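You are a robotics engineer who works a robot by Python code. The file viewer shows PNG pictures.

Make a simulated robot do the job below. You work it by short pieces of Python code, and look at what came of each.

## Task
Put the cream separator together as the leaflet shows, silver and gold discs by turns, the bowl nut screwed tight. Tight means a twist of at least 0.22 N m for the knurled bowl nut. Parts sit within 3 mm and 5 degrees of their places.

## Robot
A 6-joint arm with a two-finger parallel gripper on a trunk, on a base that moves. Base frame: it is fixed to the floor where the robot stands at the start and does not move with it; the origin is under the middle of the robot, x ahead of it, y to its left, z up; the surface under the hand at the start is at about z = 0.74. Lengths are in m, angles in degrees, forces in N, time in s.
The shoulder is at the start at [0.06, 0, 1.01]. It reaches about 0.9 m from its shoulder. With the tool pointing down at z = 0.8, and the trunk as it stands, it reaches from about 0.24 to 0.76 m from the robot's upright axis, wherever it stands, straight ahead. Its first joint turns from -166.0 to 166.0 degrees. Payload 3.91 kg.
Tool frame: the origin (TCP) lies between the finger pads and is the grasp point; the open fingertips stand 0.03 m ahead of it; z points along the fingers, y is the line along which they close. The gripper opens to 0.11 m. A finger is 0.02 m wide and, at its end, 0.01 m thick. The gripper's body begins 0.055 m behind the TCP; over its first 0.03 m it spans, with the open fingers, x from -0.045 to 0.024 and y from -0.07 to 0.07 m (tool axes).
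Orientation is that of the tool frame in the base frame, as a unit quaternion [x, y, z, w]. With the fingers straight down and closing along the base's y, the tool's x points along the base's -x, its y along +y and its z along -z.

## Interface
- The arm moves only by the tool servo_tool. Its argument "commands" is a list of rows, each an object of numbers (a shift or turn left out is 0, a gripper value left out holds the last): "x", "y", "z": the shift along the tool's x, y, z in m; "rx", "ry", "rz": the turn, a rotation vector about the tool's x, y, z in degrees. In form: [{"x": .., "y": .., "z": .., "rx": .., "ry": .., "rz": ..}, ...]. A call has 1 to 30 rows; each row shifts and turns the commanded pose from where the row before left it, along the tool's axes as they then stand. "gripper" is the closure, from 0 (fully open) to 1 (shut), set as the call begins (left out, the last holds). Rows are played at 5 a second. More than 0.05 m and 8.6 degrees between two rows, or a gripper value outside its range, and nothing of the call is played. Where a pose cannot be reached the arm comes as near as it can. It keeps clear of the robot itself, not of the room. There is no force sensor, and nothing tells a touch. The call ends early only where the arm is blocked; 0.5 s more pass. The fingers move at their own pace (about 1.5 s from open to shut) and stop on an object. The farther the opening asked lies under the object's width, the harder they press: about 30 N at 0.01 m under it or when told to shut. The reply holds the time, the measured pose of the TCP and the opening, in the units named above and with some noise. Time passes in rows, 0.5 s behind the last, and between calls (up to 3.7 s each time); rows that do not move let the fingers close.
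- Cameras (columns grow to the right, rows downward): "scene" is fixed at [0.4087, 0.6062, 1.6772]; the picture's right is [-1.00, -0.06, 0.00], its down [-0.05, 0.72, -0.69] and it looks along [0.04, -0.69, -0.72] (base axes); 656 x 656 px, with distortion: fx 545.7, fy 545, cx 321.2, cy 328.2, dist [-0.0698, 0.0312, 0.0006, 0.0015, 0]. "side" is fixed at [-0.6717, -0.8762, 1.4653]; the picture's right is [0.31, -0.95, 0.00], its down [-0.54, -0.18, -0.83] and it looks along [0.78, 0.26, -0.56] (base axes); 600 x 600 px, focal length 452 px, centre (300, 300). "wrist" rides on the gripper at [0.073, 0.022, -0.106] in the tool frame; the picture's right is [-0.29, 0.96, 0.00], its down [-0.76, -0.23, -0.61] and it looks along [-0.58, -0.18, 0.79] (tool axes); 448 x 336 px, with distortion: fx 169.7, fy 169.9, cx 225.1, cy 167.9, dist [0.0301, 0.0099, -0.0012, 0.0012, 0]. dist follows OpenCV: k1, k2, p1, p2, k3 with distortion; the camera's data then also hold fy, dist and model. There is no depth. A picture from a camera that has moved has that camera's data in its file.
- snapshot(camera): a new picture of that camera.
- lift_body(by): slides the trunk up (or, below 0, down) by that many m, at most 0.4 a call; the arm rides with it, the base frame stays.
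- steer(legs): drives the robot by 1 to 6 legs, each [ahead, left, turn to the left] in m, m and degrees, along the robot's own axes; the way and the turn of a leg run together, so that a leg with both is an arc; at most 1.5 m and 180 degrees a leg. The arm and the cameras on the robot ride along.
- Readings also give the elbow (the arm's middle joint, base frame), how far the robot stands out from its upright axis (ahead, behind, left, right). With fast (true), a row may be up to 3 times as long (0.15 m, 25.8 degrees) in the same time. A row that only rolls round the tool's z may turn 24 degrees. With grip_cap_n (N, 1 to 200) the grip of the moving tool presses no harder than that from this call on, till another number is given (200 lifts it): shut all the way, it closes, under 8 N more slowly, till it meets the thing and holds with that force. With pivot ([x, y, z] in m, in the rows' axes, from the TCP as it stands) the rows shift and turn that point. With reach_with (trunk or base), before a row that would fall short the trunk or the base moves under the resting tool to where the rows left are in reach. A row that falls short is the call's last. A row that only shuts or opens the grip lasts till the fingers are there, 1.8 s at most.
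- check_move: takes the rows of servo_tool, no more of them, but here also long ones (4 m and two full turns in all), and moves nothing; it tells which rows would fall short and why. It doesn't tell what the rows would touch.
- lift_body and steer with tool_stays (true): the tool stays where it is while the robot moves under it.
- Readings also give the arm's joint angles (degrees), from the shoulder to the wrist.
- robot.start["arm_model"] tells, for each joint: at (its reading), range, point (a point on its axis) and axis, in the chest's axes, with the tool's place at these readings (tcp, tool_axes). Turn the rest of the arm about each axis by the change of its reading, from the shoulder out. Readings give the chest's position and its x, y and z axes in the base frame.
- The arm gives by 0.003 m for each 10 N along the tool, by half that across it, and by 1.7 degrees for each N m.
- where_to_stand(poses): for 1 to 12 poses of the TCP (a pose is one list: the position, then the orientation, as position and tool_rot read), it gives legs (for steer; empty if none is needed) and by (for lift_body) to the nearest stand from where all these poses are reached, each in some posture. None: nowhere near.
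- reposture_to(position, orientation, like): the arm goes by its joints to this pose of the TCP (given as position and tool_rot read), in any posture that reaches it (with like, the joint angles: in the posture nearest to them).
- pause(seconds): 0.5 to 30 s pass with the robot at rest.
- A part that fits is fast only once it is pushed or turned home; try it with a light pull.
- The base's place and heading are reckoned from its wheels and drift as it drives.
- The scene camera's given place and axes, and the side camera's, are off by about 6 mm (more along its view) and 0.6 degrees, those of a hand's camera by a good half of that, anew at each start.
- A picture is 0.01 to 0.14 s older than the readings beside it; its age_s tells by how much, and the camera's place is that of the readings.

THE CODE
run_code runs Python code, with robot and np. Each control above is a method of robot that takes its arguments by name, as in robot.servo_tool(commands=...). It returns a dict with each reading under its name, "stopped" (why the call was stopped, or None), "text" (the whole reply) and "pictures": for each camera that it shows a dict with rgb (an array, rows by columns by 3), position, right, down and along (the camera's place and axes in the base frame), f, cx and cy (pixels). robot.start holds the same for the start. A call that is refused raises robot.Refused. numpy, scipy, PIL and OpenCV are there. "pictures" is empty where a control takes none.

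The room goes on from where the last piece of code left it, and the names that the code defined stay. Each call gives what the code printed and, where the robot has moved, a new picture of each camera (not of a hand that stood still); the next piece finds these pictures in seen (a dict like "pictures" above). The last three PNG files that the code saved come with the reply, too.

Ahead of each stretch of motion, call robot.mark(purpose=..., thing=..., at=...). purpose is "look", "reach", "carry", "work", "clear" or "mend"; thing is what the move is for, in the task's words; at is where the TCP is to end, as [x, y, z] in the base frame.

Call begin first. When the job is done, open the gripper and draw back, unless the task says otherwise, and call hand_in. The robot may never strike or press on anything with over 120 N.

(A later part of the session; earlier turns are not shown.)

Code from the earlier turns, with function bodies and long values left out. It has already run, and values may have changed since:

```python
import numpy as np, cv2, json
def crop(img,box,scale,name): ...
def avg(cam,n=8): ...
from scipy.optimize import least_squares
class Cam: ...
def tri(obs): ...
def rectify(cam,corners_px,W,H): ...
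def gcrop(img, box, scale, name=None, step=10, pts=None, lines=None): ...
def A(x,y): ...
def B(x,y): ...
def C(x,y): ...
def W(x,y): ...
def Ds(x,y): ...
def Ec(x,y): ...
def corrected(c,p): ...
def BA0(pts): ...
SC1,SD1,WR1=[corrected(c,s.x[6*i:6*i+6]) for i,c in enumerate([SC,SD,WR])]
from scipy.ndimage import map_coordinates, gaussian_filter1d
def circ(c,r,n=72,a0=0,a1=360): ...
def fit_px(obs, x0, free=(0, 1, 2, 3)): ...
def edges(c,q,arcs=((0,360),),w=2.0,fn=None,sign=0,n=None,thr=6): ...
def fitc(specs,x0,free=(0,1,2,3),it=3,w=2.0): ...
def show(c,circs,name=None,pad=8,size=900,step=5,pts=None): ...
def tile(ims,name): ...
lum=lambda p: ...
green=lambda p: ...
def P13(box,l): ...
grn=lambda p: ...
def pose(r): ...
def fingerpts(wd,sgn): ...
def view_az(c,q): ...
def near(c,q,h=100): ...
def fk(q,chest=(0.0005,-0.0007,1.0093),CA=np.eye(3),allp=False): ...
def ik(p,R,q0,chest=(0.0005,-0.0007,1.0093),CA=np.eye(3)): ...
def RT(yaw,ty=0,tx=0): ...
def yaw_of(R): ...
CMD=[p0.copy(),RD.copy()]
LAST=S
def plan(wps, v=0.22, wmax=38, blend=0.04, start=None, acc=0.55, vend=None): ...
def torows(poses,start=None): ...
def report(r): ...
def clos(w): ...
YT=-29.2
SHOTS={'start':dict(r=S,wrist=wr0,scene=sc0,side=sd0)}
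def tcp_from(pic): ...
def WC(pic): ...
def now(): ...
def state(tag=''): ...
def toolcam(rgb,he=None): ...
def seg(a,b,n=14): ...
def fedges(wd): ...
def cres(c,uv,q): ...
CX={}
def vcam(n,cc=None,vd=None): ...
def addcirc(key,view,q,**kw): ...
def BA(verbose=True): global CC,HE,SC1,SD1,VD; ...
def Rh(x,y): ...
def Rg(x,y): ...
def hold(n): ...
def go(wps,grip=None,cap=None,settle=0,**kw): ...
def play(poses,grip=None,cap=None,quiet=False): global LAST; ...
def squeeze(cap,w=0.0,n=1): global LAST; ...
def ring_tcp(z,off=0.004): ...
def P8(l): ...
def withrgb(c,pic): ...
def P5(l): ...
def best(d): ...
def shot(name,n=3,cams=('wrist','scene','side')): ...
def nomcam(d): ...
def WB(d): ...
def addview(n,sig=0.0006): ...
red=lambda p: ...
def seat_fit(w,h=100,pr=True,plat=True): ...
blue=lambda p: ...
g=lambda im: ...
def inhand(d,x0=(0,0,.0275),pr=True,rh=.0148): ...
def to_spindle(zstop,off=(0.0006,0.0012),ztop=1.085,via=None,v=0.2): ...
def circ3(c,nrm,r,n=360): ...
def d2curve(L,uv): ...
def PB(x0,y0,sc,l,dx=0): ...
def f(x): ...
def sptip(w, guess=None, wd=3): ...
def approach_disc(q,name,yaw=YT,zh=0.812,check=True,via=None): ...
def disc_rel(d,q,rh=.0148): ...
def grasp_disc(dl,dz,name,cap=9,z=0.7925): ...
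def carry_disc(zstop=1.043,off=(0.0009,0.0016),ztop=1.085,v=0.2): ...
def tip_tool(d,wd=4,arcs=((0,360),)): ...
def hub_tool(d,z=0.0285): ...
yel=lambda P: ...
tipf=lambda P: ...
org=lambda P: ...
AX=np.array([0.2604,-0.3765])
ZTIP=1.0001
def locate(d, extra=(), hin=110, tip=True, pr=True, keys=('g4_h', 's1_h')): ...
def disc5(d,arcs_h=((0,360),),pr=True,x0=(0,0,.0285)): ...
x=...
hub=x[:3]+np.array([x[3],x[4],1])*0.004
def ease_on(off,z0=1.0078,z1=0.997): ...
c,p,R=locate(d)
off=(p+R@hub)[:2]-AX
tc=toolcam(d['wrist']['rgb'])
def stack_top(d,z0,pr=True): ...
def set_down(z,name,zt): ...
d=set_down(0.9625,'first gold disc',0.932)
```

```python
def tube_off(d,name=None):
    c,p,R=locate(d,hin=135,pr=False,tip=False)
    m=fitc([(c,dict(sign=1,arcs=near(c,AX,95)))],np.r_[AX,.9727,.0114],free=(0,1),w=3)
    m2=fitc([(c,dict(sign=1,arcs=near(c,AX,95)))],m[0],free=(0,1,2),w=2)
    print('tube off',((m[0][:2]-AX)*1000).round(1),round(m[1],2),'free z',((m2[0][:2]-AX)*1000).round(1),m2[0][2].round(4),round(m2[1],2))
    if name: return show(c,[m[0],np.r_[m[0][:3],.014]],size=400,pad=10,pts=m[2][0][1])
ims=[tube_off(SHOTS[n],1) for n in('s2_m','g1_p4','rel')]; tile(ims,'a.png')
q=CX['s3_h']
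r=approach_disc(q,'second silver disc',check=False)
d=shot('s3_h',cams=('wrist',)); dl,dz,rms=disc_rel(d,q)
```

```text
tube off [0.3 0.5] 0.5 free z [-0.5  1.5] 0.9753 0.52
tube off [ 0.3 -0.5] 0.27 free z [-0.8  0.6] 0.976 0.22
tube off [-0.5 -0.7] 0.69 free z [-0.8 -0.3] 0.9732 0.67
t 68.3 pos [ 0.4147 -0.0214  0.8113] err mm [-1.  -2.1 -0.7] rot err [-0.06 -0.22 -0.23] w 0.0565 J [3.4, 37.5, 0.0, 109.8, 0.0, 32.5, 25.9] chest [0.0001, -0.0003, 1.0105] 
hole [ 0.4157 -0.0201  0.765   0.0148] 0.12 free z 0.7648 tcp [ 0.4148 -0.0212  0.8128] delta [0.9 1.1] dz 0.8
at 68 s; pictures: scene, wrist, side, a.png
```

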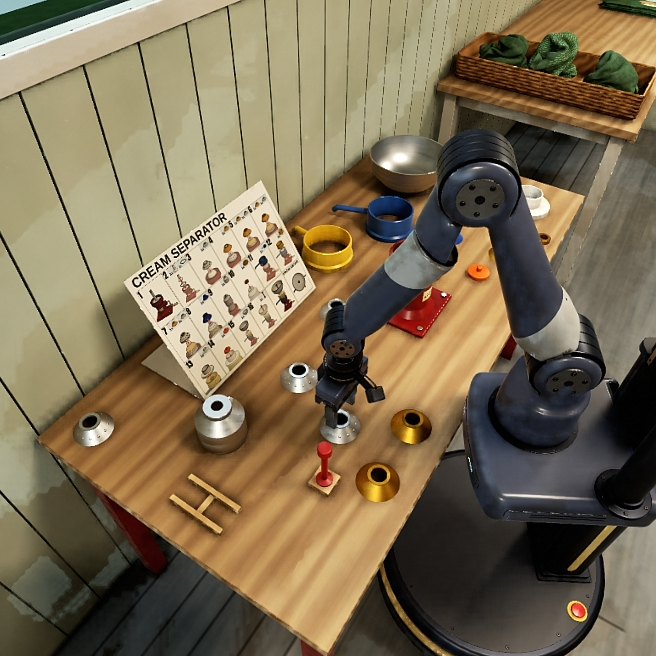

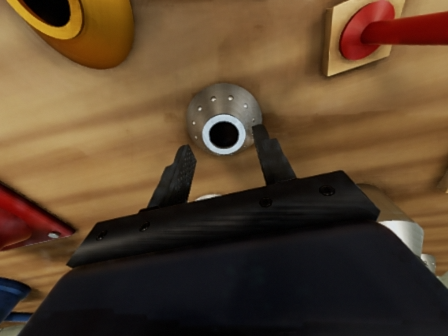

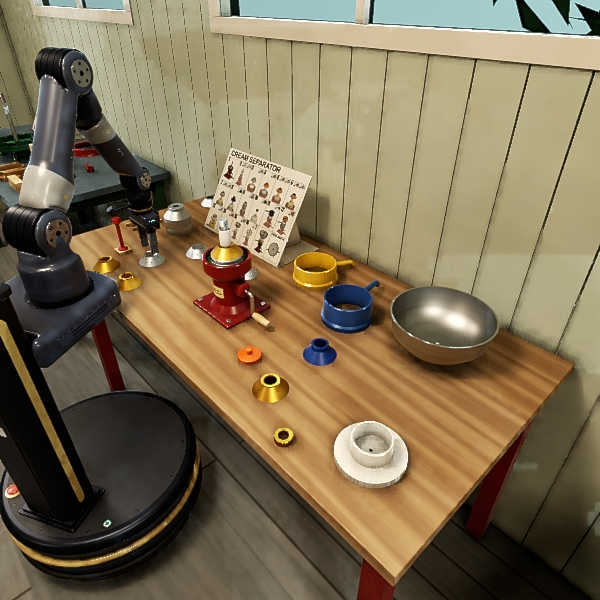

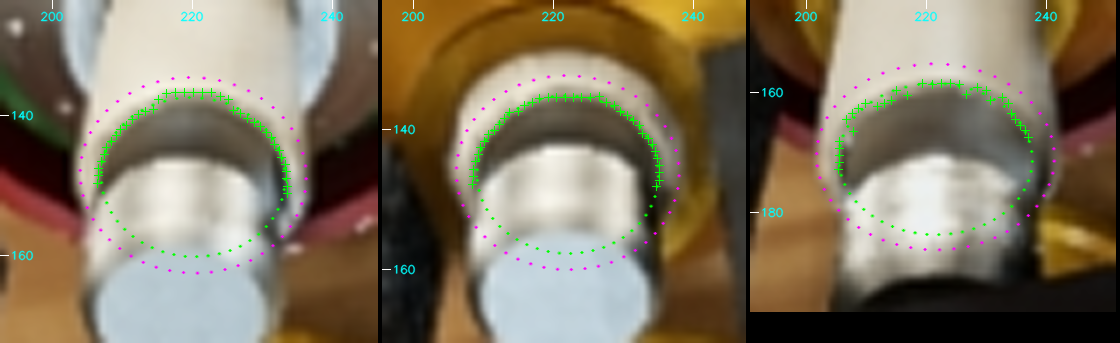

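```python
TOFF=np.array([-0.0002,-0.0004])
def pick_and_hover(dl,dz,name,off=(0.0009,0.0003)):
    r=grasp_disc(dl,dz,name)
    d=shot('dg',cams=('wrist',)); x=disc5(d)
    if not(0.037<r['gripper_width']<0.047 and abs(x[0])<0.003): print('grip looks wrong'); return None
    off=np.array(off)-(RT(YT)@[x[0],0,0])[:2]
    ps=carry_disc(1.046,off=off); ps+=[ps[-1]]; ps+=plan([(np.r_[ps[-1][0][:2],1.0105],None)],v=0.045,start=ps[-1]); ps+=[ps[-1]]*2
    print(len(ps)); r=play(ps)
    return look_hub(x)
def look_hub(x0):
    d=shot('dp',cams=('wrist',)); c,p,R=locate(d)
    x=disc5(d,arcs_h=((-75,75),),x0=(x0[0],0,.029))
    hub=x[:3]+np.array([x[3],x[4],1])*0.004
    off=(p+R@hub)[:2]-AX-TOFF; print('hub off',(off*1000).round(1),'z',(p+R@hub)[2].round(4))
    tc=toolcam(d['wrist']['rgb']); tp=R.T@(np.r_[AX,ZTIP]-p); n=np.array([x[3],x[4],1.])
    gcrop(g(tc.rgb),(175,80,270,175),6,'a.png',step=10,lines=[tc.proj(np.vstack([circ3(x[:3],n,.0149,24),circ3(x[:3]+n*.026,n,.0412,24)])),tc.proj(circ(tp,.0092,24))])
    return x,off
out=pick_and_hover(dl,dz,'second silver disc')
```

```text
t 69.3 pos [ 0.4161 -0.0194  0.7945] err mm [-0.5 -1.2  2.4] rot err [-0.03 -0.11 -0.12] w 0.0501 J [3.1, 40.5, 0.0, 109.6, 0.0, 29.8, 26.3] chest [0.0001, -0.0003, 1.0105] 
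t 70.5 pos [ 0.4161 -0.0196  0.7944] err mm [-0.5 -1.4  2.3] rot err [-0.11  0.03 -0.23] w 0.0416 J [3.1, 40.5, 0.0, 109.5, -0.2, 29.9, 26.4] chest [0.0001, -0.0003, 1.0105] 
disc in hand [-0.  -0.2 29.8] tilt [0.5 0.4] rms 0.36 0.35
31
t 77.5 pos [ 0.2605 -0.3769  1.0117] err mm [-0.8 -0.7  1.2] rot err [-0.03 -0.11 -0.23] w 0.0416 J [61.9, 23.7, 0.0, 85.4, 0.0, 70.8, -32.5] chest [-0.0005, -0.0011, 1.0105] 
locate n 3 shift [ 0.9  0.8 -0.1] [-0.02  0.02  0.05] tcp-axis [0.8 0.1] z 1.0121 true-cmd [-0.1 -0.2  1.6]
disc in hand [ 0.5  0.  28.6] tilt [-0.3 -0.2] rms 0.28 0.25
hub off [0.5 0.7] z 0.9795
at 78 s; pictures: scene, wrist, side, a.png
```

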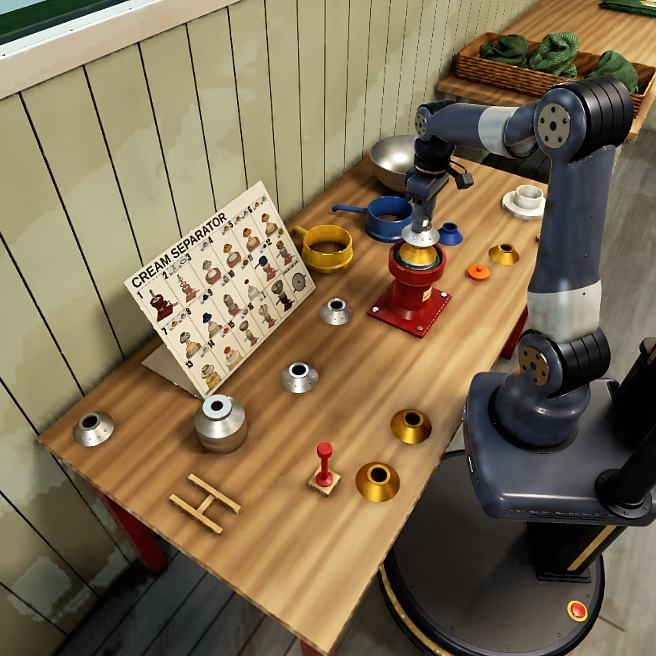

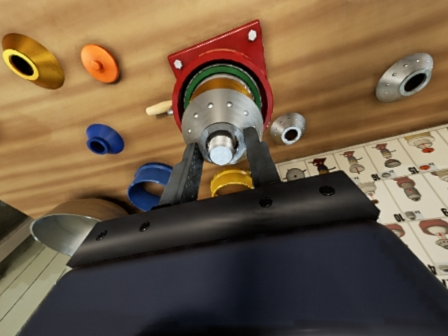

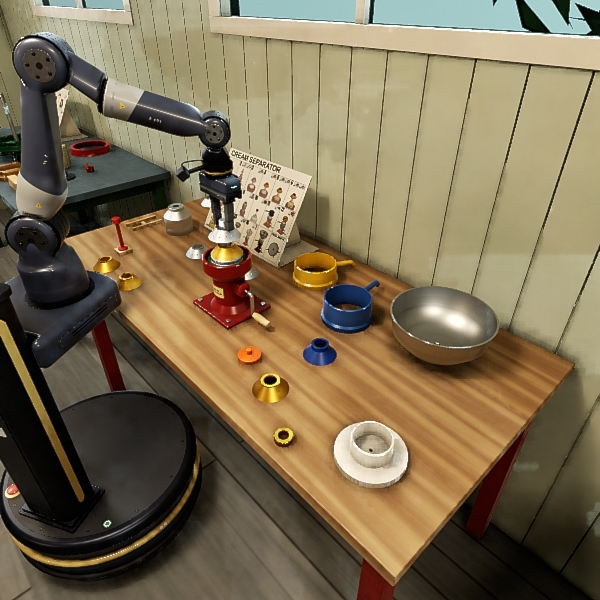

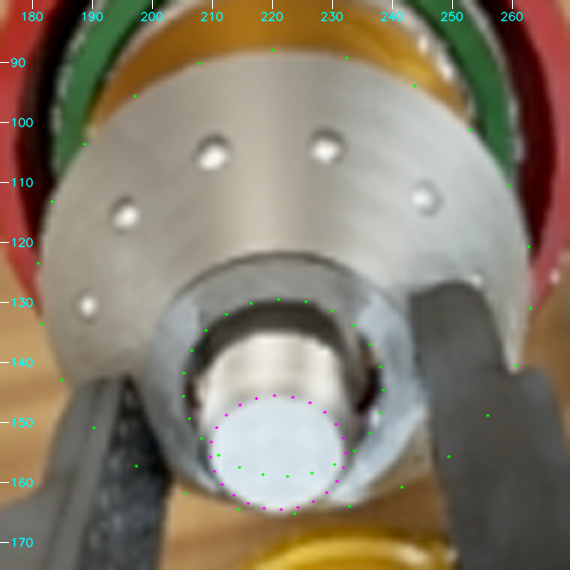

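```python
def insert(out,name,zt):
    x,off=out; w0=LAST['gripper_width']
    r=play(ease_on(off,z0=1.0075,z1=0.997))
    d=shot('di',cams=('wrist',)); tc=toolcam(d['wrist']['rgb']); n=np.array([x[3],x[4],1.])
    rim=fitc([(tc,dict(arcs=((-72,68),)))],np.r_[x[:3]+n*.026,.0412],free=(0,1),w=3)
    mv=np.linalg.norm(rim[0][:2]-(x[:3]+n*.026)[:2]); print('rim moved mm',round(mv*1000,1),round(rim[1],2),len(rim[2][0][1]))
    if mv>0.0015 or rim[1]>0.7 or abs(r['gripper_width']-w0)>0.004 or r['position'][2]-CMD[0][2]>0.004:
        print('CHECK'); gcrop(g(tc.rgb),(165,70,280,185),6,'a.png',step=10); return None
    return set_down(zt+0.0305,name,zt)
d=insert(out,'second silver disc',0.9375)
```

```text
t 79.2 pos [ 0.2596 -0.378   0.999 ] err mm [-1.2 -1.1  1.5] rot err [ 0.11 -0.03 -0.09] w 0.0416 J [62.1, 24.9, 0.0, 86.2, 0.1, 69.0, -32.8] chest [-0.0004, -0.0008, 1.0106] 
rim moved mm 1.2 0.23 28
t 80.5 pos [ 0.2596 -0.3792  0.9695] err mm [-1.2 -2.3  1.5] rot err [-0.03 -0.11 -0.23] w 0.0416 J [62.1, 26.9, 0.0, 88.8, 0.0, 64.2, -32.8] chest [-0.0004, -0.0011, 1.0105] 
t 81.0 pos [ 0.2592 -0.3781  0.9696] err mm [-1.6 -1.2  1.6] rot err [ 0.    0.   -0.09] w 0.056 J [62.1, 27.1, 0.0, 88.7, 0.0, 64.2, -32.8] chest [-0.0005, -0.0011, 1.0105] 
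locate n 1 shift [0.3 0.4 0.1] [ 0.02 -0.02  0.01] tcp-axis [-0.1 -2.2] z 0.9695 true-cmd [-0.4 -1.8  1.5]
rim z 0.9042 0.63 collar z 0.9354 0.92
at 81 s; pictures: scene, wrist, side, a.png
```

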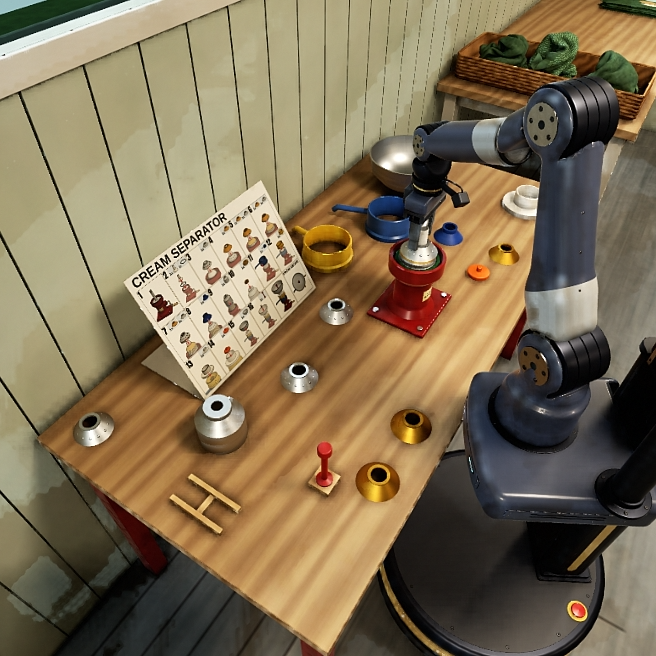

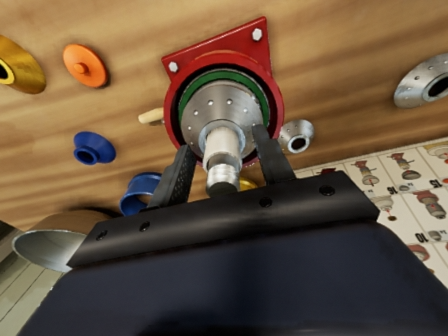

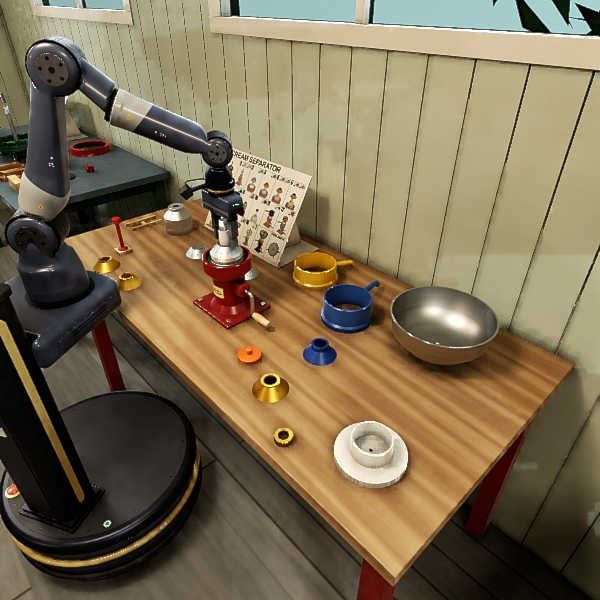

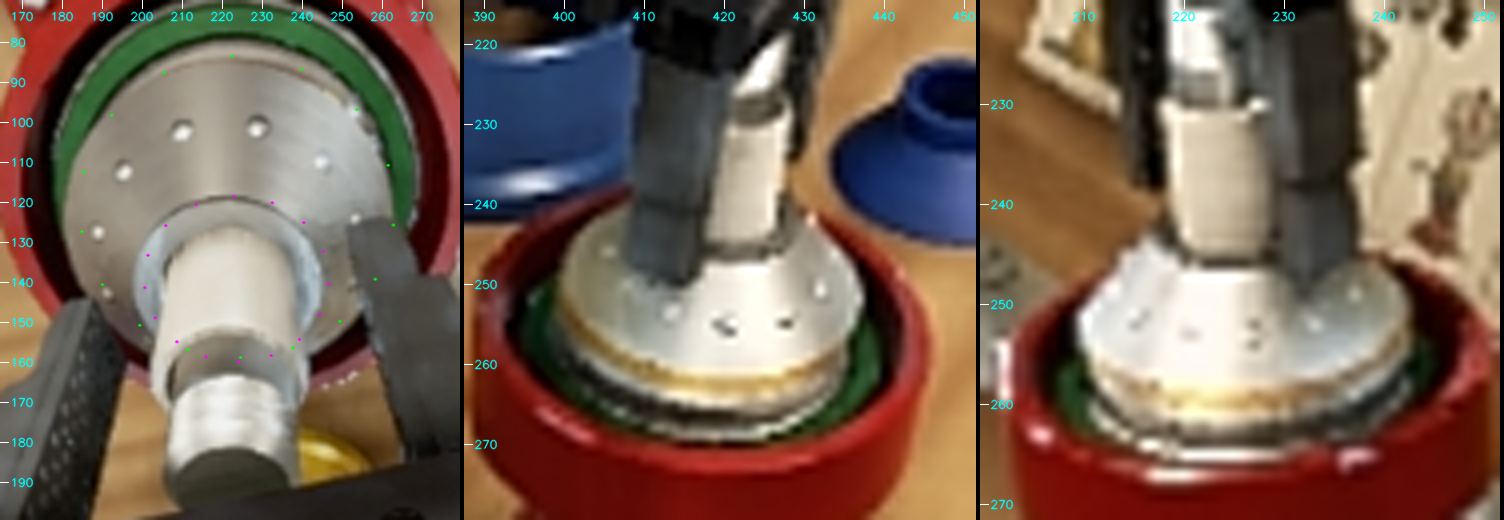

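```python
def stack_meas(d,z0):
    c,p,R=locate(d,hin=135,pr=False,tip=False)
    col=fitc([(c,dict(arcs=near(c,AX,120)))],np.r_[AX+[0,-.0005],z0,.021],free=(0,1),w=2.5)
    colz=fitc([(c,dict(arcs=near(c,AX,120)))],col[0],free=(0,1,2),w=1.5)
    print('collar off',((col[0][:2]-AX)*1000).round(1),round(col[1],2),'free',((colz[0][:2]-AX)*1000).round(1),colz[0][2].round(4),round(colz[1],2))
stack_meas(d,0.937); tube_off(d)
def set_down(z,name,zt,comp=(0.0002,0.0013)):
    r=go([(np.r_[CMD[0][:2]+comp,z],None)],v=0.05)
    robot.mark(purpose='clear',thing=name,at=[float(AX[0]),float(AX[1]),1.058])
    squeeze(9,0.056)
    d=shot('rel'); c,p,R=locate(d,hin=135,tip=False); stack_meas(d,zt); tube_off(d)
    a=withrgb(SC1,d['scene']); b=withrgb(SD1,d['side'])
    tile([gcrop(g(c.rgb),(165,70,280,200),3,step=20),gcrop(a.rgb,(388,215,452,280),6,step=10),gcrop(b.rgb,(200,220,252,272),7,step=10)],'a.png')
    return d
def grasp_disc(dl,dz,name,cap=9,z=0.7915):
    r=go([(np.r_[CMD[0][:2]+dl,z-0.5*dz],None)],v=0.05,grip=clos(0.053))
    r=squeeze(cap)
    robot.mark(purpose='carry',thing=name,at=[float(AX[0]),float(AX[1]),0.97])
    return r
q=CX['g2_h']
r=approach_disc(q,'second gold disc',check=True)
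d=shot('g2_h',cams=('wrist',)); dl,dz,rms=disc_rel(d,q)
if rms<0.4 and np.linalg.norm(dl)<0.006: out=pick_and_hover(dl,dz,'second gold disc',off=(0.0005,0.0))
```

```text
collar off [-1.2 -1.5] 0.59 free [-1.5 -1.1] 0.938 0.56
tube off [-0.8  0.4] 0.73 free z [-4.4  4.1] 0.9818 0.44
t 84.6 pos [ 0.2714 -0.0287  0.8124] err mm [-1.2 -0.   0.4] rot err [-0.03 -0.11 -0.23] w 0.056 J [7.8, 27.2, 0.0, 135.0, -0.1, 17.7, 21.7] chest [-0.0003, -0.0003, 1.0106] 
hole [ 0.2717 -0.0284  0.765   0.0148] 0.12 free z 0.7656 tcp [ 0.2717 -0.0289  0.8131] delta [-0.   0.5] dz 1.1
t 85.5 pos [ 0.2728 -0.0282  0.791 ] err mm [ 0.2 -0.   0. ] rot err [-0.11  0.03 -0.23] w 0.0533 J [7.6, 32.9, 0.0, 134.9, -0.4, 12.2, 22.2] chest [-0.0, -0.0004, 1.0105] 
t 87.1 pos [ 0.2716 -0.0286  0.794 ] err mm [-1.  -0.4  3. ] rot err [-0.14 -0.08 -0.09] w 0.0392 J [7.6, 32.2, 0.0, 134.9, -0.3, 12.8, 22.1] chest [-0.0004, -0.0004, 1.0106] 
disc in hand [ 0.9 -0.2 28.9] tilt [-0.1 -0.3] rms 0.17 0.22
30
t 93.2 pos [ 0.2606 -0.3785  1.0122] err mm [-1.1 -1.5  1.7] rot err [ 0.11 -0.03 -0.23] w 0.0386 J [62.2, 23.9, 0.0, 85.2, 0.2, 71.0, -32.9] chest [-0.0005, -0.0011, 1.0105] 
locate n 4 shift [ 0.1  0.9 -0.3] [ 0.03 -0.02  0.04] tcp-axis [-0.2 -0.8] z 1.0118 true-cmd [-1.5 -0.3  1.3]
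disc in hand [-0.  -0.1 28.9] tilt [-0.1 -0.6] rms 0.28 0.28
hub off [-0.  -0.4] z 0.9789
at 93 s; pictures: scene, wrist, side, a.png
```

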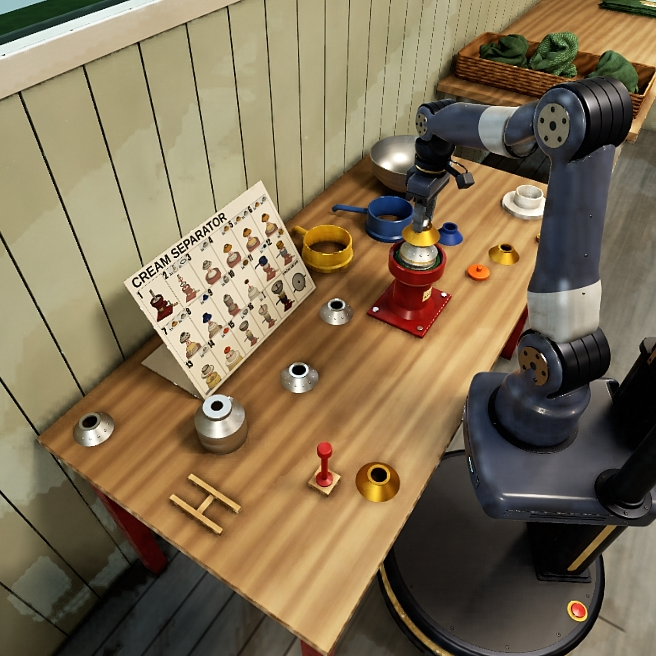

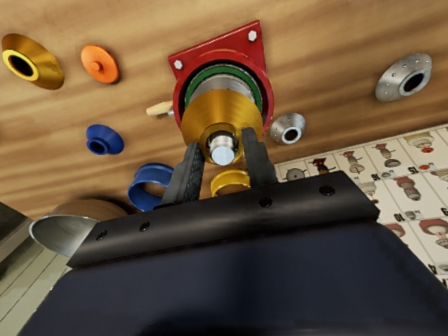

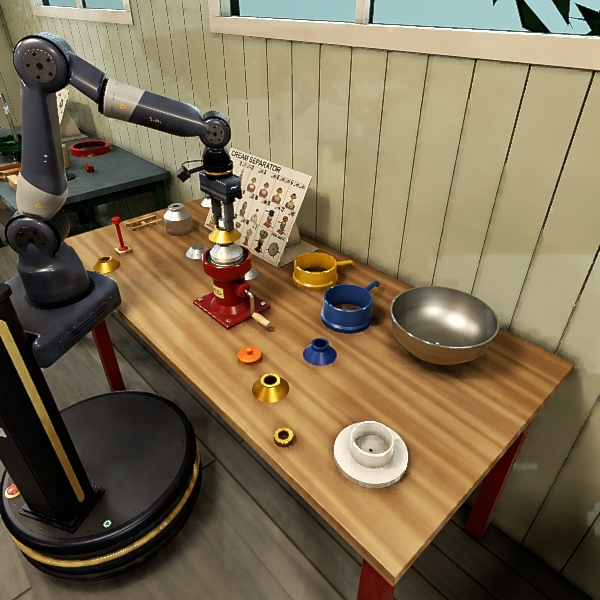

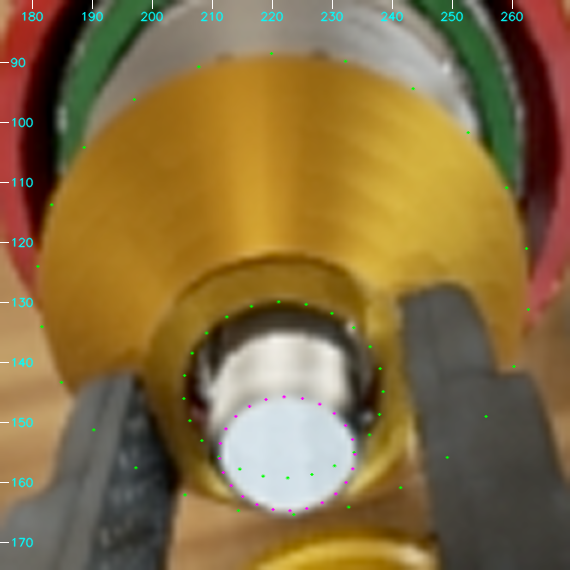

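```python
d=insert(out,'second gold disc',0.9415)
```

```text
t 95.0 pos [ 0.2595 -0.3778  0.9992] err mm [-2.2 -1.3  1.7] rot err [ 0.11 -0.03 -0.23] w 0.0386 J [62.2, 24.7, 0.0, 86.5, 0.2, 68.9, -32.9] chest [-0.0005, -0.0011, 1.0105] 
rim moved mm 0.1 0.2 27
t 95.9 pos [ 0.2594 -0.376   0.9736] err mm [-2.5 -0.8  1.6] rot err [ 0.11 -0.03 -0.23] w 0.0386 J [62.0, 26.5, 0.0, 88.9, 0.2, 64.7, -32.7] chest [-0.0005, -0.0011, 1.0106] 
t 96.7 pos [ 0.2605 -0.3754  0.9723] err mm [-1.4 -0.2  0.3] rot err [ 0.11 -0.03 -0.23] w 0.0565 J [62.1, 26.5, 0.0, 88.9, 0.2, 64.7, -32.8] chest [-0.0005, -0.0011, 1.0105] 
locate n 2 shift [-0.1  0.4  0.2] [ 0.01 -0.02  0.  ] tcp-axis [-0.4  0.5] z 0.9727 true-cmd [-2.  -0.7  0.7]
collar off [ 0.9 -0. ] 0.56 free [0.5 0.4] 0.943 0.52
tube off [ 0.5 -0.4] 0.43 free z [-1.2  1.5] 0.977 0.32
at 97 s; pictures: scene, wrist, side, a.png
```

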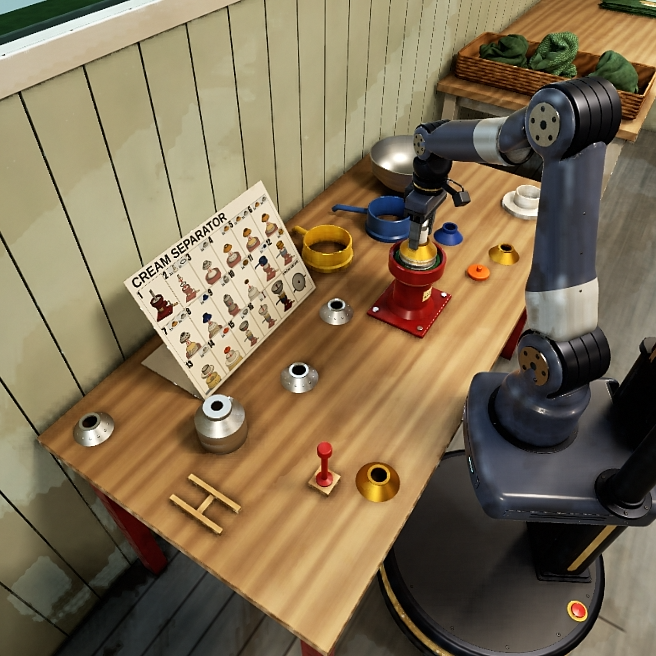

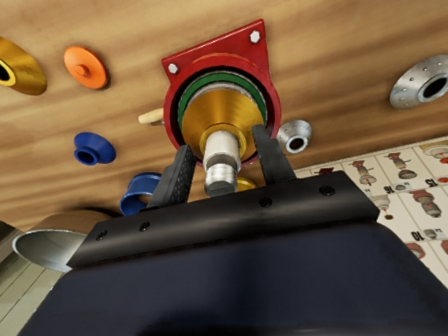

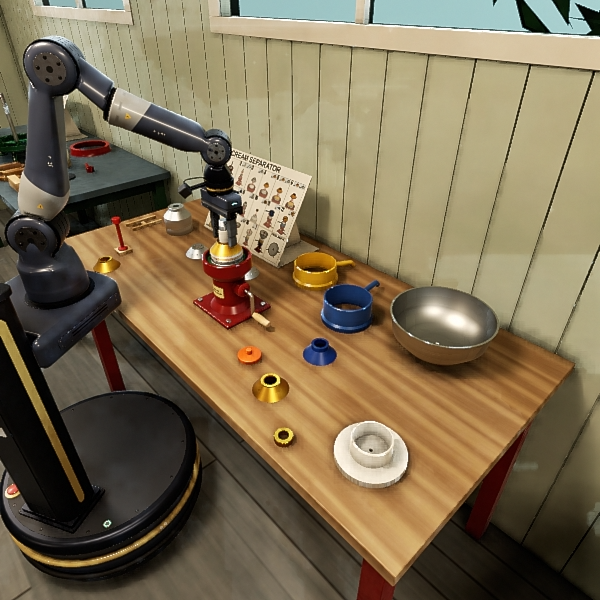

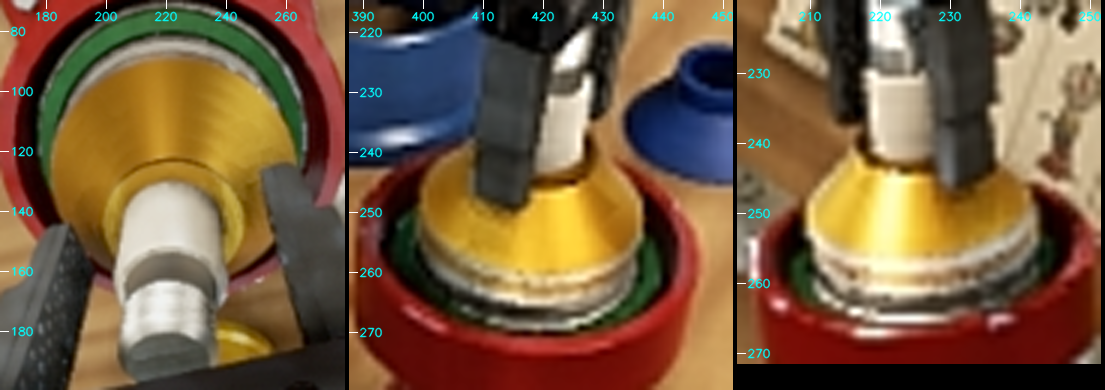

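```python
def ease_on(off,z0=1.009,z1=0.997):
    xy=CMD[0][:2]-off; R_=CMD[1]
    zs=[1.0093,1.008]+list(np.arange(1.006,z1-0.0001,-0.002))
    return [(np.r_[xy,z],R_.copy()) for z in zs]
TOFF=np.array([0.0,-0.0002])
q=CX['s4_h']
r=approach_disc(q,'third silver disc',check=False)
d=shot('s4_h',cams=('wrist',)); dl,dz,rms=disc_rel(d,q)
out=None
if rms<0.4 and np.linalg.norm(dl)<0.006: out=pick_and_hover(dl,dz,'third silver disc',off=(0.0007,0.0002))
```

```text
t 100.4 pos [ 0.5092 -0.1378  0.8121] err mm [0.7 0.5 0.1] rot err [ 0.    0.   -0.23] w 0.0565 J [17.3, 48.2, 0.0, 86.4, 0.2, 45.3, 11.9] chest [-0.0, -0.0002, 1.0098] 
hole [ 0.5092 -0.138   0.765   0.0148] 0.13 free z 0.7659 tcp [ 0.509  -0.1389  0.8124] delta [0.1 0.9] dz 0.4
t 101.6 pos [ 0.5094 -0.1381  0.7916] err mm [ 0.8 -0.8  0.3] rot err [ 0.    0.   -0.23] w 0.0534 J [17.2, 50.7, 0.0, 86.3, 0.2, 42.9, 12.0] chest [-0.0, -0.0002, 1.0098] 
t 103.0 pos [ 0.5103 -0.1382  0.7953] err mm [ 1.7 -0.9  4. ] rot err [ 0.    0.   -0.12] w 0.0426 J [17.2, 50.5, 0.0, 86.4, 0.2, 43.0, 11.9] chest [-0.0003, -0.0001, 1.0099] 
disc in hand [ 0.4 -0.2 28.8] tilt [ 0.4 -0. ] rms 0.16 0.37
30
t 109.1 pos [ 0.2603 -0.379   1.0121] err mm [-1.2 -2.5  1.6] rot err [ 0.11 -0.03 -0.09] w 0.0385 J [62.2, 24.0, 0.0, 84.9, 0.1, 71.1, -33.0] chest [-0.0006, -0.0006, 1.0089] 
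locate n 4 shift [0.7 0.6 0.7] [-0.03  0.06  0.04] tcp-axis [ 0.4 -1.9] z 1.0124 true-cmd [-0.7 -1.9  1.9]
disc in hand [-0.6  0.5 36.3] tilt [ 9.9 -1.6] rms 0.73 0.35
hub off [ 0.5 -1.2] z 0.972
at 109 s; pictures: scene, wrist, side, a.png
```

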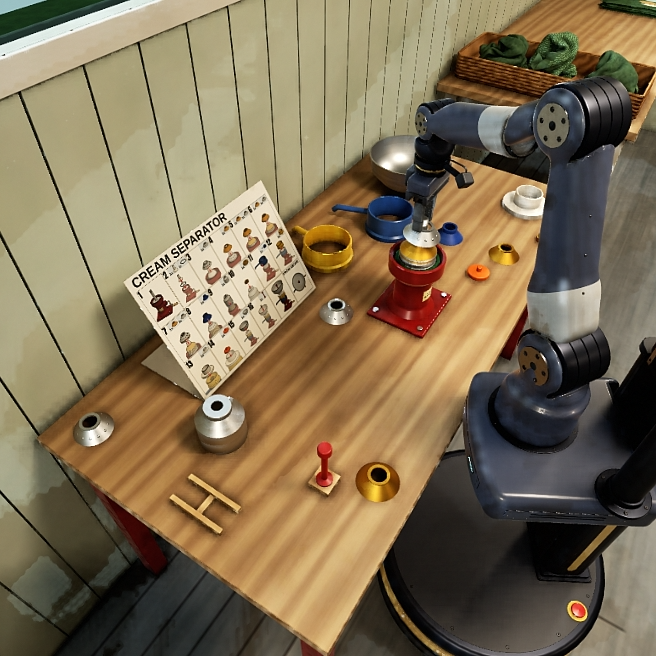

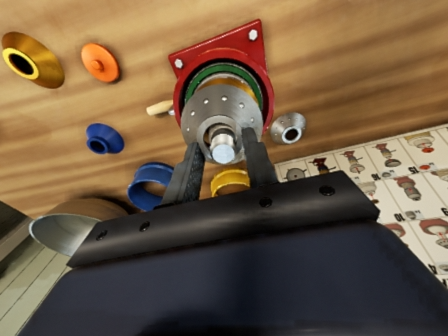

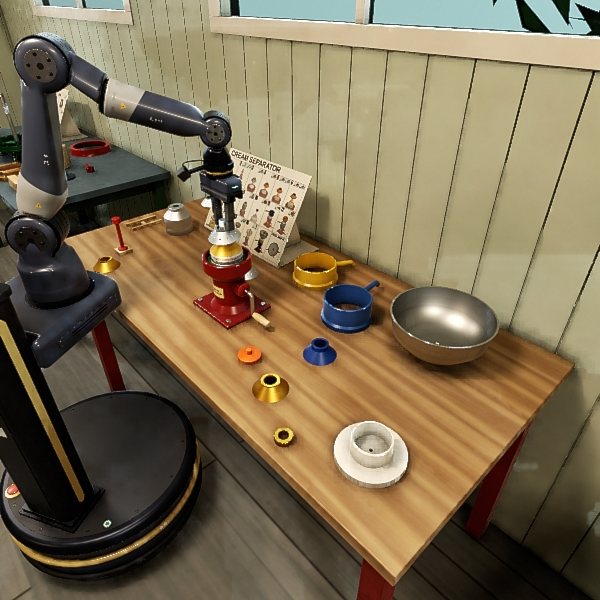

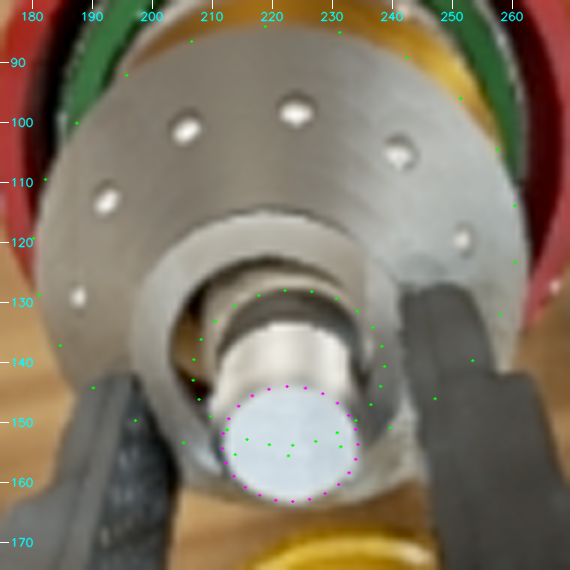

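```python
d=shot('s4_p',n=5); tc=toolcam(d['wrist']['rgb'])
c,p,R=locate(d)
def Q6(l): return PB(175,80,6,l)
O=[(0,.0149,Q6([(170,345),(176,310),(198,280),(230,262),(268,256),(305,263),(335,280),(358,305),(180,385),(200,412)])),
(0,.021,Q6([(130,340),(138,295),(165,250),(205,223),(265,211),(320,220),(365,248),(135,375)])),
(.026,.0412,Q6([(36,260),(48,185),(80,120),(130,68),(190,36),(260,24),(340,32),(410,62),(470,120),(510,190),(528,260),(42,320),(70,375)]))]
a=withrgb(SC1,d['scene']); b=withrgb(SD1,d['side'])
def f(x):
    n=np.array([x[3],x[4],1.]); n/=np.linalg.norm(n)
    return np.concatenate([d2curve(tc.proj(circ3(x[:3]+n*hh,n,r_,720)),uv)/0.3 for hh,r_,uv in O])
sx=least_squares(f,[.005,0,.029,0,0],x_scale=[.001]*3+[.02]*2); x=sx.x; print((x[:3]*1000).round(1),np.degrees(x[3:]).round(1),np.sqrt(np.mean(sx.fun**2)))
n=np.array([x[3],x[4],1.]); n/=np.linalg.norm(n)
print('hub bottom rel axis',((p+R@(x[:3]+n*.0045)-np.r_[AX,0])*1000).round(1))
rimW=circ3(x[:3]+n*.026,n,.0412,36)@R.T+p
tile([gcrop(a.rgb,(392,205,452,275),8,step=10,lines=[a.proj(rimW)]),gcrop(b.rgb,(200,210,252,268),10,step=10,lines=[b.proj(rimW)]),gcrop(g(SHOTS['dg']['wrist']['rgb']),(175,80,270,175),6,step=10)],'a.png')
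```

```text
locate n 4 shift [0.7 0.6 0.7] [-0.03  0.06  0.04] tcp-axis [ 0.4 -1.9] z 1.0124 true-cmd [-0.7 -1.9  1.9]
[ 5.2 -0.6 32.5] [-5.4  0.4] 0.7638379627761918
hub bottom rel axis [ -4.1   0.  975.4]
at 109 s; pictures: a.png
```

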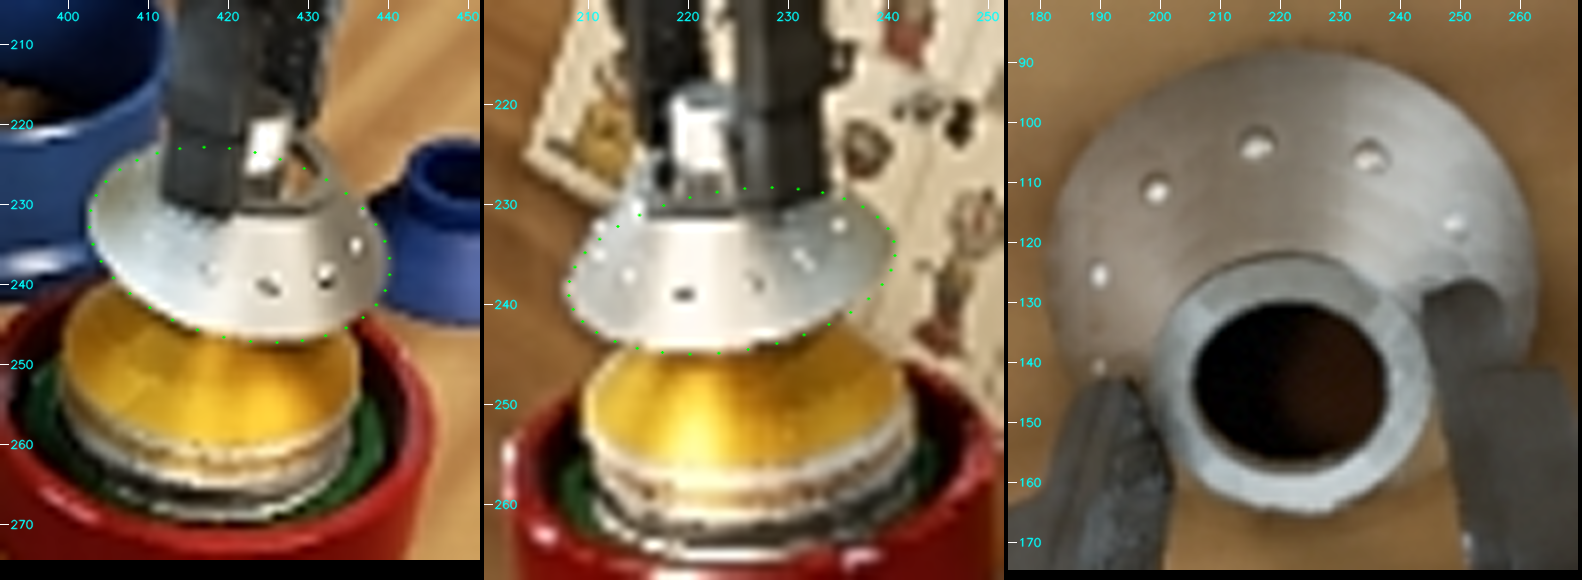

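```python
def disc5b(d,x0,ah=(-115,80),pr=True,zs=.002):
    tc=toolcam(d['wrist']['rgb']); x=np.array(x0,float); img=tc.rgb.astype(float)
    def edg(cn,n,r_,arc,w):
        t=np.radians(np.arange(arc[0],arc[1],5)); e1=np.cross([0,1,0],n); e1/=np.linalg.norm(e1); e2=np.cross(n,e1)
        dd=np.cos(t)[:,None]*e1+np.sin(t)[:,None]*e2; a_=tc.proj(cn+r_*dd); o=tc.proj(cn+(r_+1e-4)*dd)-a_; o/=np.linalg.norm(o,axis=1,keepdims=True)
        ss=np.arange(-w-1,w+1.01,.1); out=[]
        for p_,v in zip(a_,o):
            xy=p_+ss[:,None]*v; prof=np.stack([map_coordinates(img[...,k],[xy[:,1],xy[:,0]],order=1) for k in range(3)],1)
            sc=np.linalg.norm(gaussian_filter1d(prof,5,axis=0,order=1,mode='nearest')*10,axis=1); i=np.argmax(sc[10:-10])+10
            if sc[i]>5 and 10<i<len(ss)-11: out.append(xy[i])
        return np.array(out)
    for w_ in(2.5,1.5,1.2):
        n=np.array([x[3],x[4],1.]); n/=np.linalg.norm(n)
        O=[(hh,r_,edg(x[:3]+n*hh,n,r_,arc,w_)) for hh,r_,arc in((0,.0149,ah),(0,.021,(-60,50)),(.026,.0412,(-85,68)))]
        O=[o for o in O if len(o[2])>3]
        def f(x):
            n=np.array([x[3],x[4],1.]); n/=np.linalg.norm(n)
            return np.concatenate([d2curve(tc.proj(circ3(x[:3]+n*hh,n,r_,720)),uv)/(0.2*np.sqrt(len(uv)/4)) for hh,r_,uv in O]+[[(x[2]-.0292)/zs,x[1]/.0006]])
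        sx=least_squares(f,x,x_scale=[.001]*3+[.02]*2,loss='soft_l1'); x=sx.x
    if pr: print('disc in hand',(x[:3]*1000).round(1),'tilt',np.degrees(x[3:]).round(1),'cost',round(sx.cost,1))
    return x
def look_hub2(x0):
    d=shot('dp',n=4,cams=('wrist',)); c,p,R=locate(d)
    x=disc5b(d,x0); n=np.array([x[3],x[4],1.]); hub=x[:3]+n*0.004
    off=(p+R@hub)[:2]-AX-TOFF; print('hub off',(off*1000).round(1),'z',(p+R@hub)[2].round(4))
    tc=toolcam(d['wrist']['rgb']); tp=R.T@(np.r_[AX,ZTIP]-p)
    gcrop(g(tc.rgb),(175,80,270,175),6,'a.png',step=10,lines=[tc.proj(np.vstack([circ3(x[:3],n,.0149,24),circ3(x[:3]+n*.026,n,.0412,24)])),tc.proj(circ(tp,.0092,24))])
    return x,off
x1=disc5b(d,x)
robot.mark(purpose='mend',thing='third silver disc',at=[float(AX[0]+.004),float(AX[1]),1.011])
r=go([(CMD[0]+[0.0042,-0.0003,0.0008],None)],v=0.012,settle=1)
out=look_hub2(x1)
```

```text
disc in hand [ 5.4 -0.4 31. ] tilt [-5.5  0.2] cost 8.7
t 110.0 pos [ 0.2652 -0.3778  1.0131] err mm [-0.5 -1.   1.8] rot err [ 0.14  0.08 -0.12] w 0.0385 J [61.5, 24.2, 0.0, 84.5, 0.0, 71.4, -32.2] chest [-0.0008, -0.0007, 1.0088] 
locate n 3 shift [0.1 0.8 0.8] [-0.05  0.02  0.02] tcp-axis [ 4.4 -1.2] z 1.0133 true-cmd [-0.8 -0.9  2. ]
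disc in hand [ 5.5 -0.3 30.9] tilt [-5.6 -0.1] cost 13.8
hub off [-0.2  1.3] z 0.9785
at 110 s; pictures: scene, wrist, side, a.png
```

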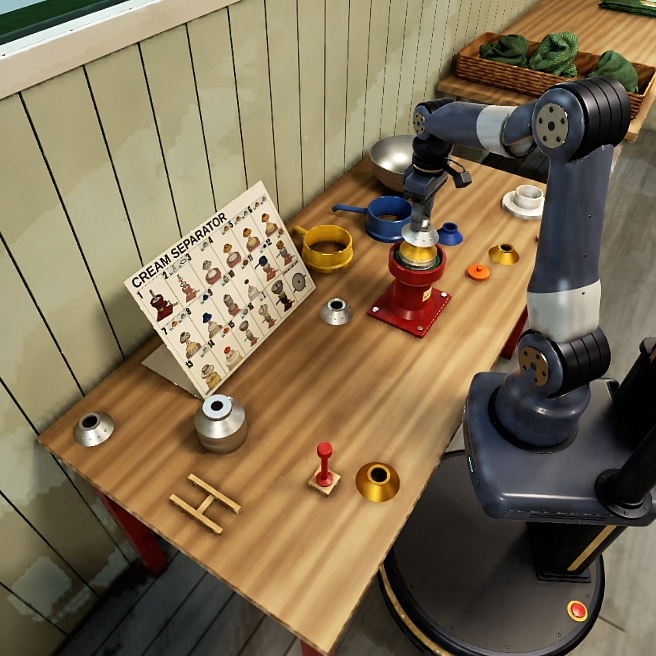

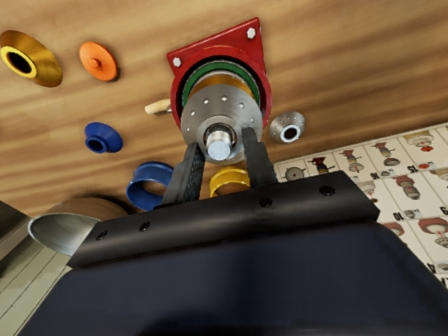

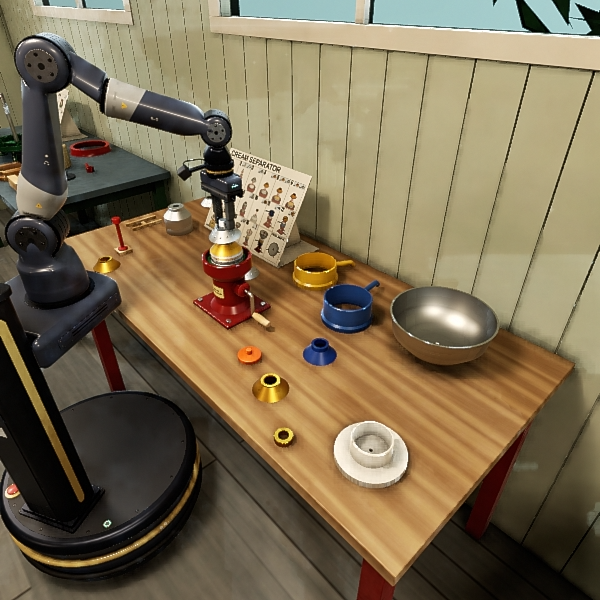

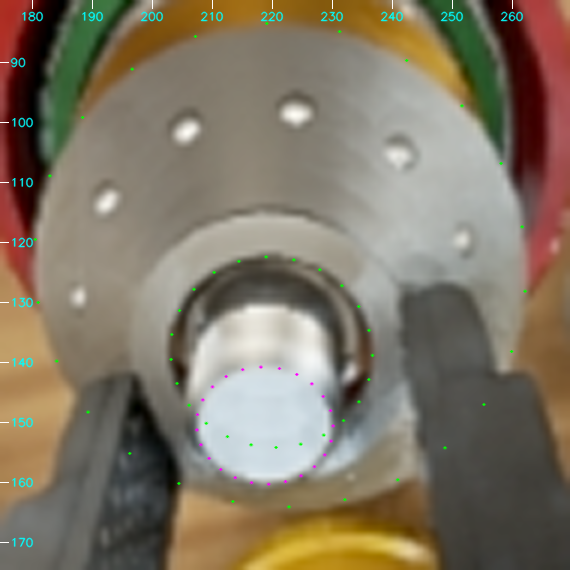

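```python
def insert(out,name,zt,comp=(0.0002,0.0013)):
    x,off=out; w0=LAST['gripper_width']
    r=play(ease_on(off))
    d=shot('di',cams=('wrist',)); tc=toolcam(d['wrist']['rgb'])
    x2=disc5b(d,x,ah=(-60,60))
    mv=np.linalg.norm((x2[:2]+x2[3:]*.026)-(x[:2]+x[3:]*.026)); print('rim moved mm',round(mv*1000,1))
    if mv>0.002 or abs(r['gripper_width']-w0)>0.004 or r['position'][2]-CMD[0][2]>0.004:
        print('CHECK'); gcrop(g(tc.rgb),(165,70,280,185),6,'a.png',step=10); return None
    return set_down(zt+x[2]+0.001+abs(x[3])*0.02,name,zt,comp)
robot.mark(purpose='carry',thing='third silver disc',at=[float(AX[0]+.004),float(AX[1]),0.98])
d=insert(out,'third silver disc',0.947,comp=(0.0002,0.0008))
```

```text
t 111.8 pos [ 0.265  -0.3796  0.9981] err mm [-0.9 -1.5  0.1] rot err [ 0.11 -0.03  0.02] w 0.0385 J [61.7, 25.3, 0.0, 85.6, 0.0, 69.2, -32.5] chest [-0.0007, -0.0007, 1.0088] 
disc in hand [ 5.7  0.2 29.1] tilt [-5.7 -0.7] cost 16.6
rim moved mm 0.3
t 112.7 pos [ 0.2646 -0.3781  0.983 ] err mm [-1.5 -0.8  2.2] rot err [0.14 0.08 0.02] w 0.0385 J [61.6, 26.3, 0.0, 87.3, 0.0, 66.5, -32.4] chest [-0.0007, -0.0007, 1.0088] 
t 113.2 pos [ 0.2631 -0.3788  0.9827] err mm [-3.  -1.5  1.9] rot err [0.14 0.08 0.02] w 0.0565 J [61.8, 26.3, 0.0, 87.3, 0.0, 66.5, -32.5] chest [-0.0007, -0.0007, 1.0088] 
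locate n 2 shift [0.8 0.5 0.4] [ 0.01 -0.    0.03] tcp-axis [ 3.2 -2. ] z 0.9825 true-cmd [-2.5 -1.2  1.7]
collar off [-0.5 -0.1] 0.52 free [-0.8  0.2] 0.948 0.52
tube off [-0.5  0. ] 0.29 free z [-1.7  1.4] 0.9764 0.23
at 113 s; pictures: scene, wrist, side, a.png
```

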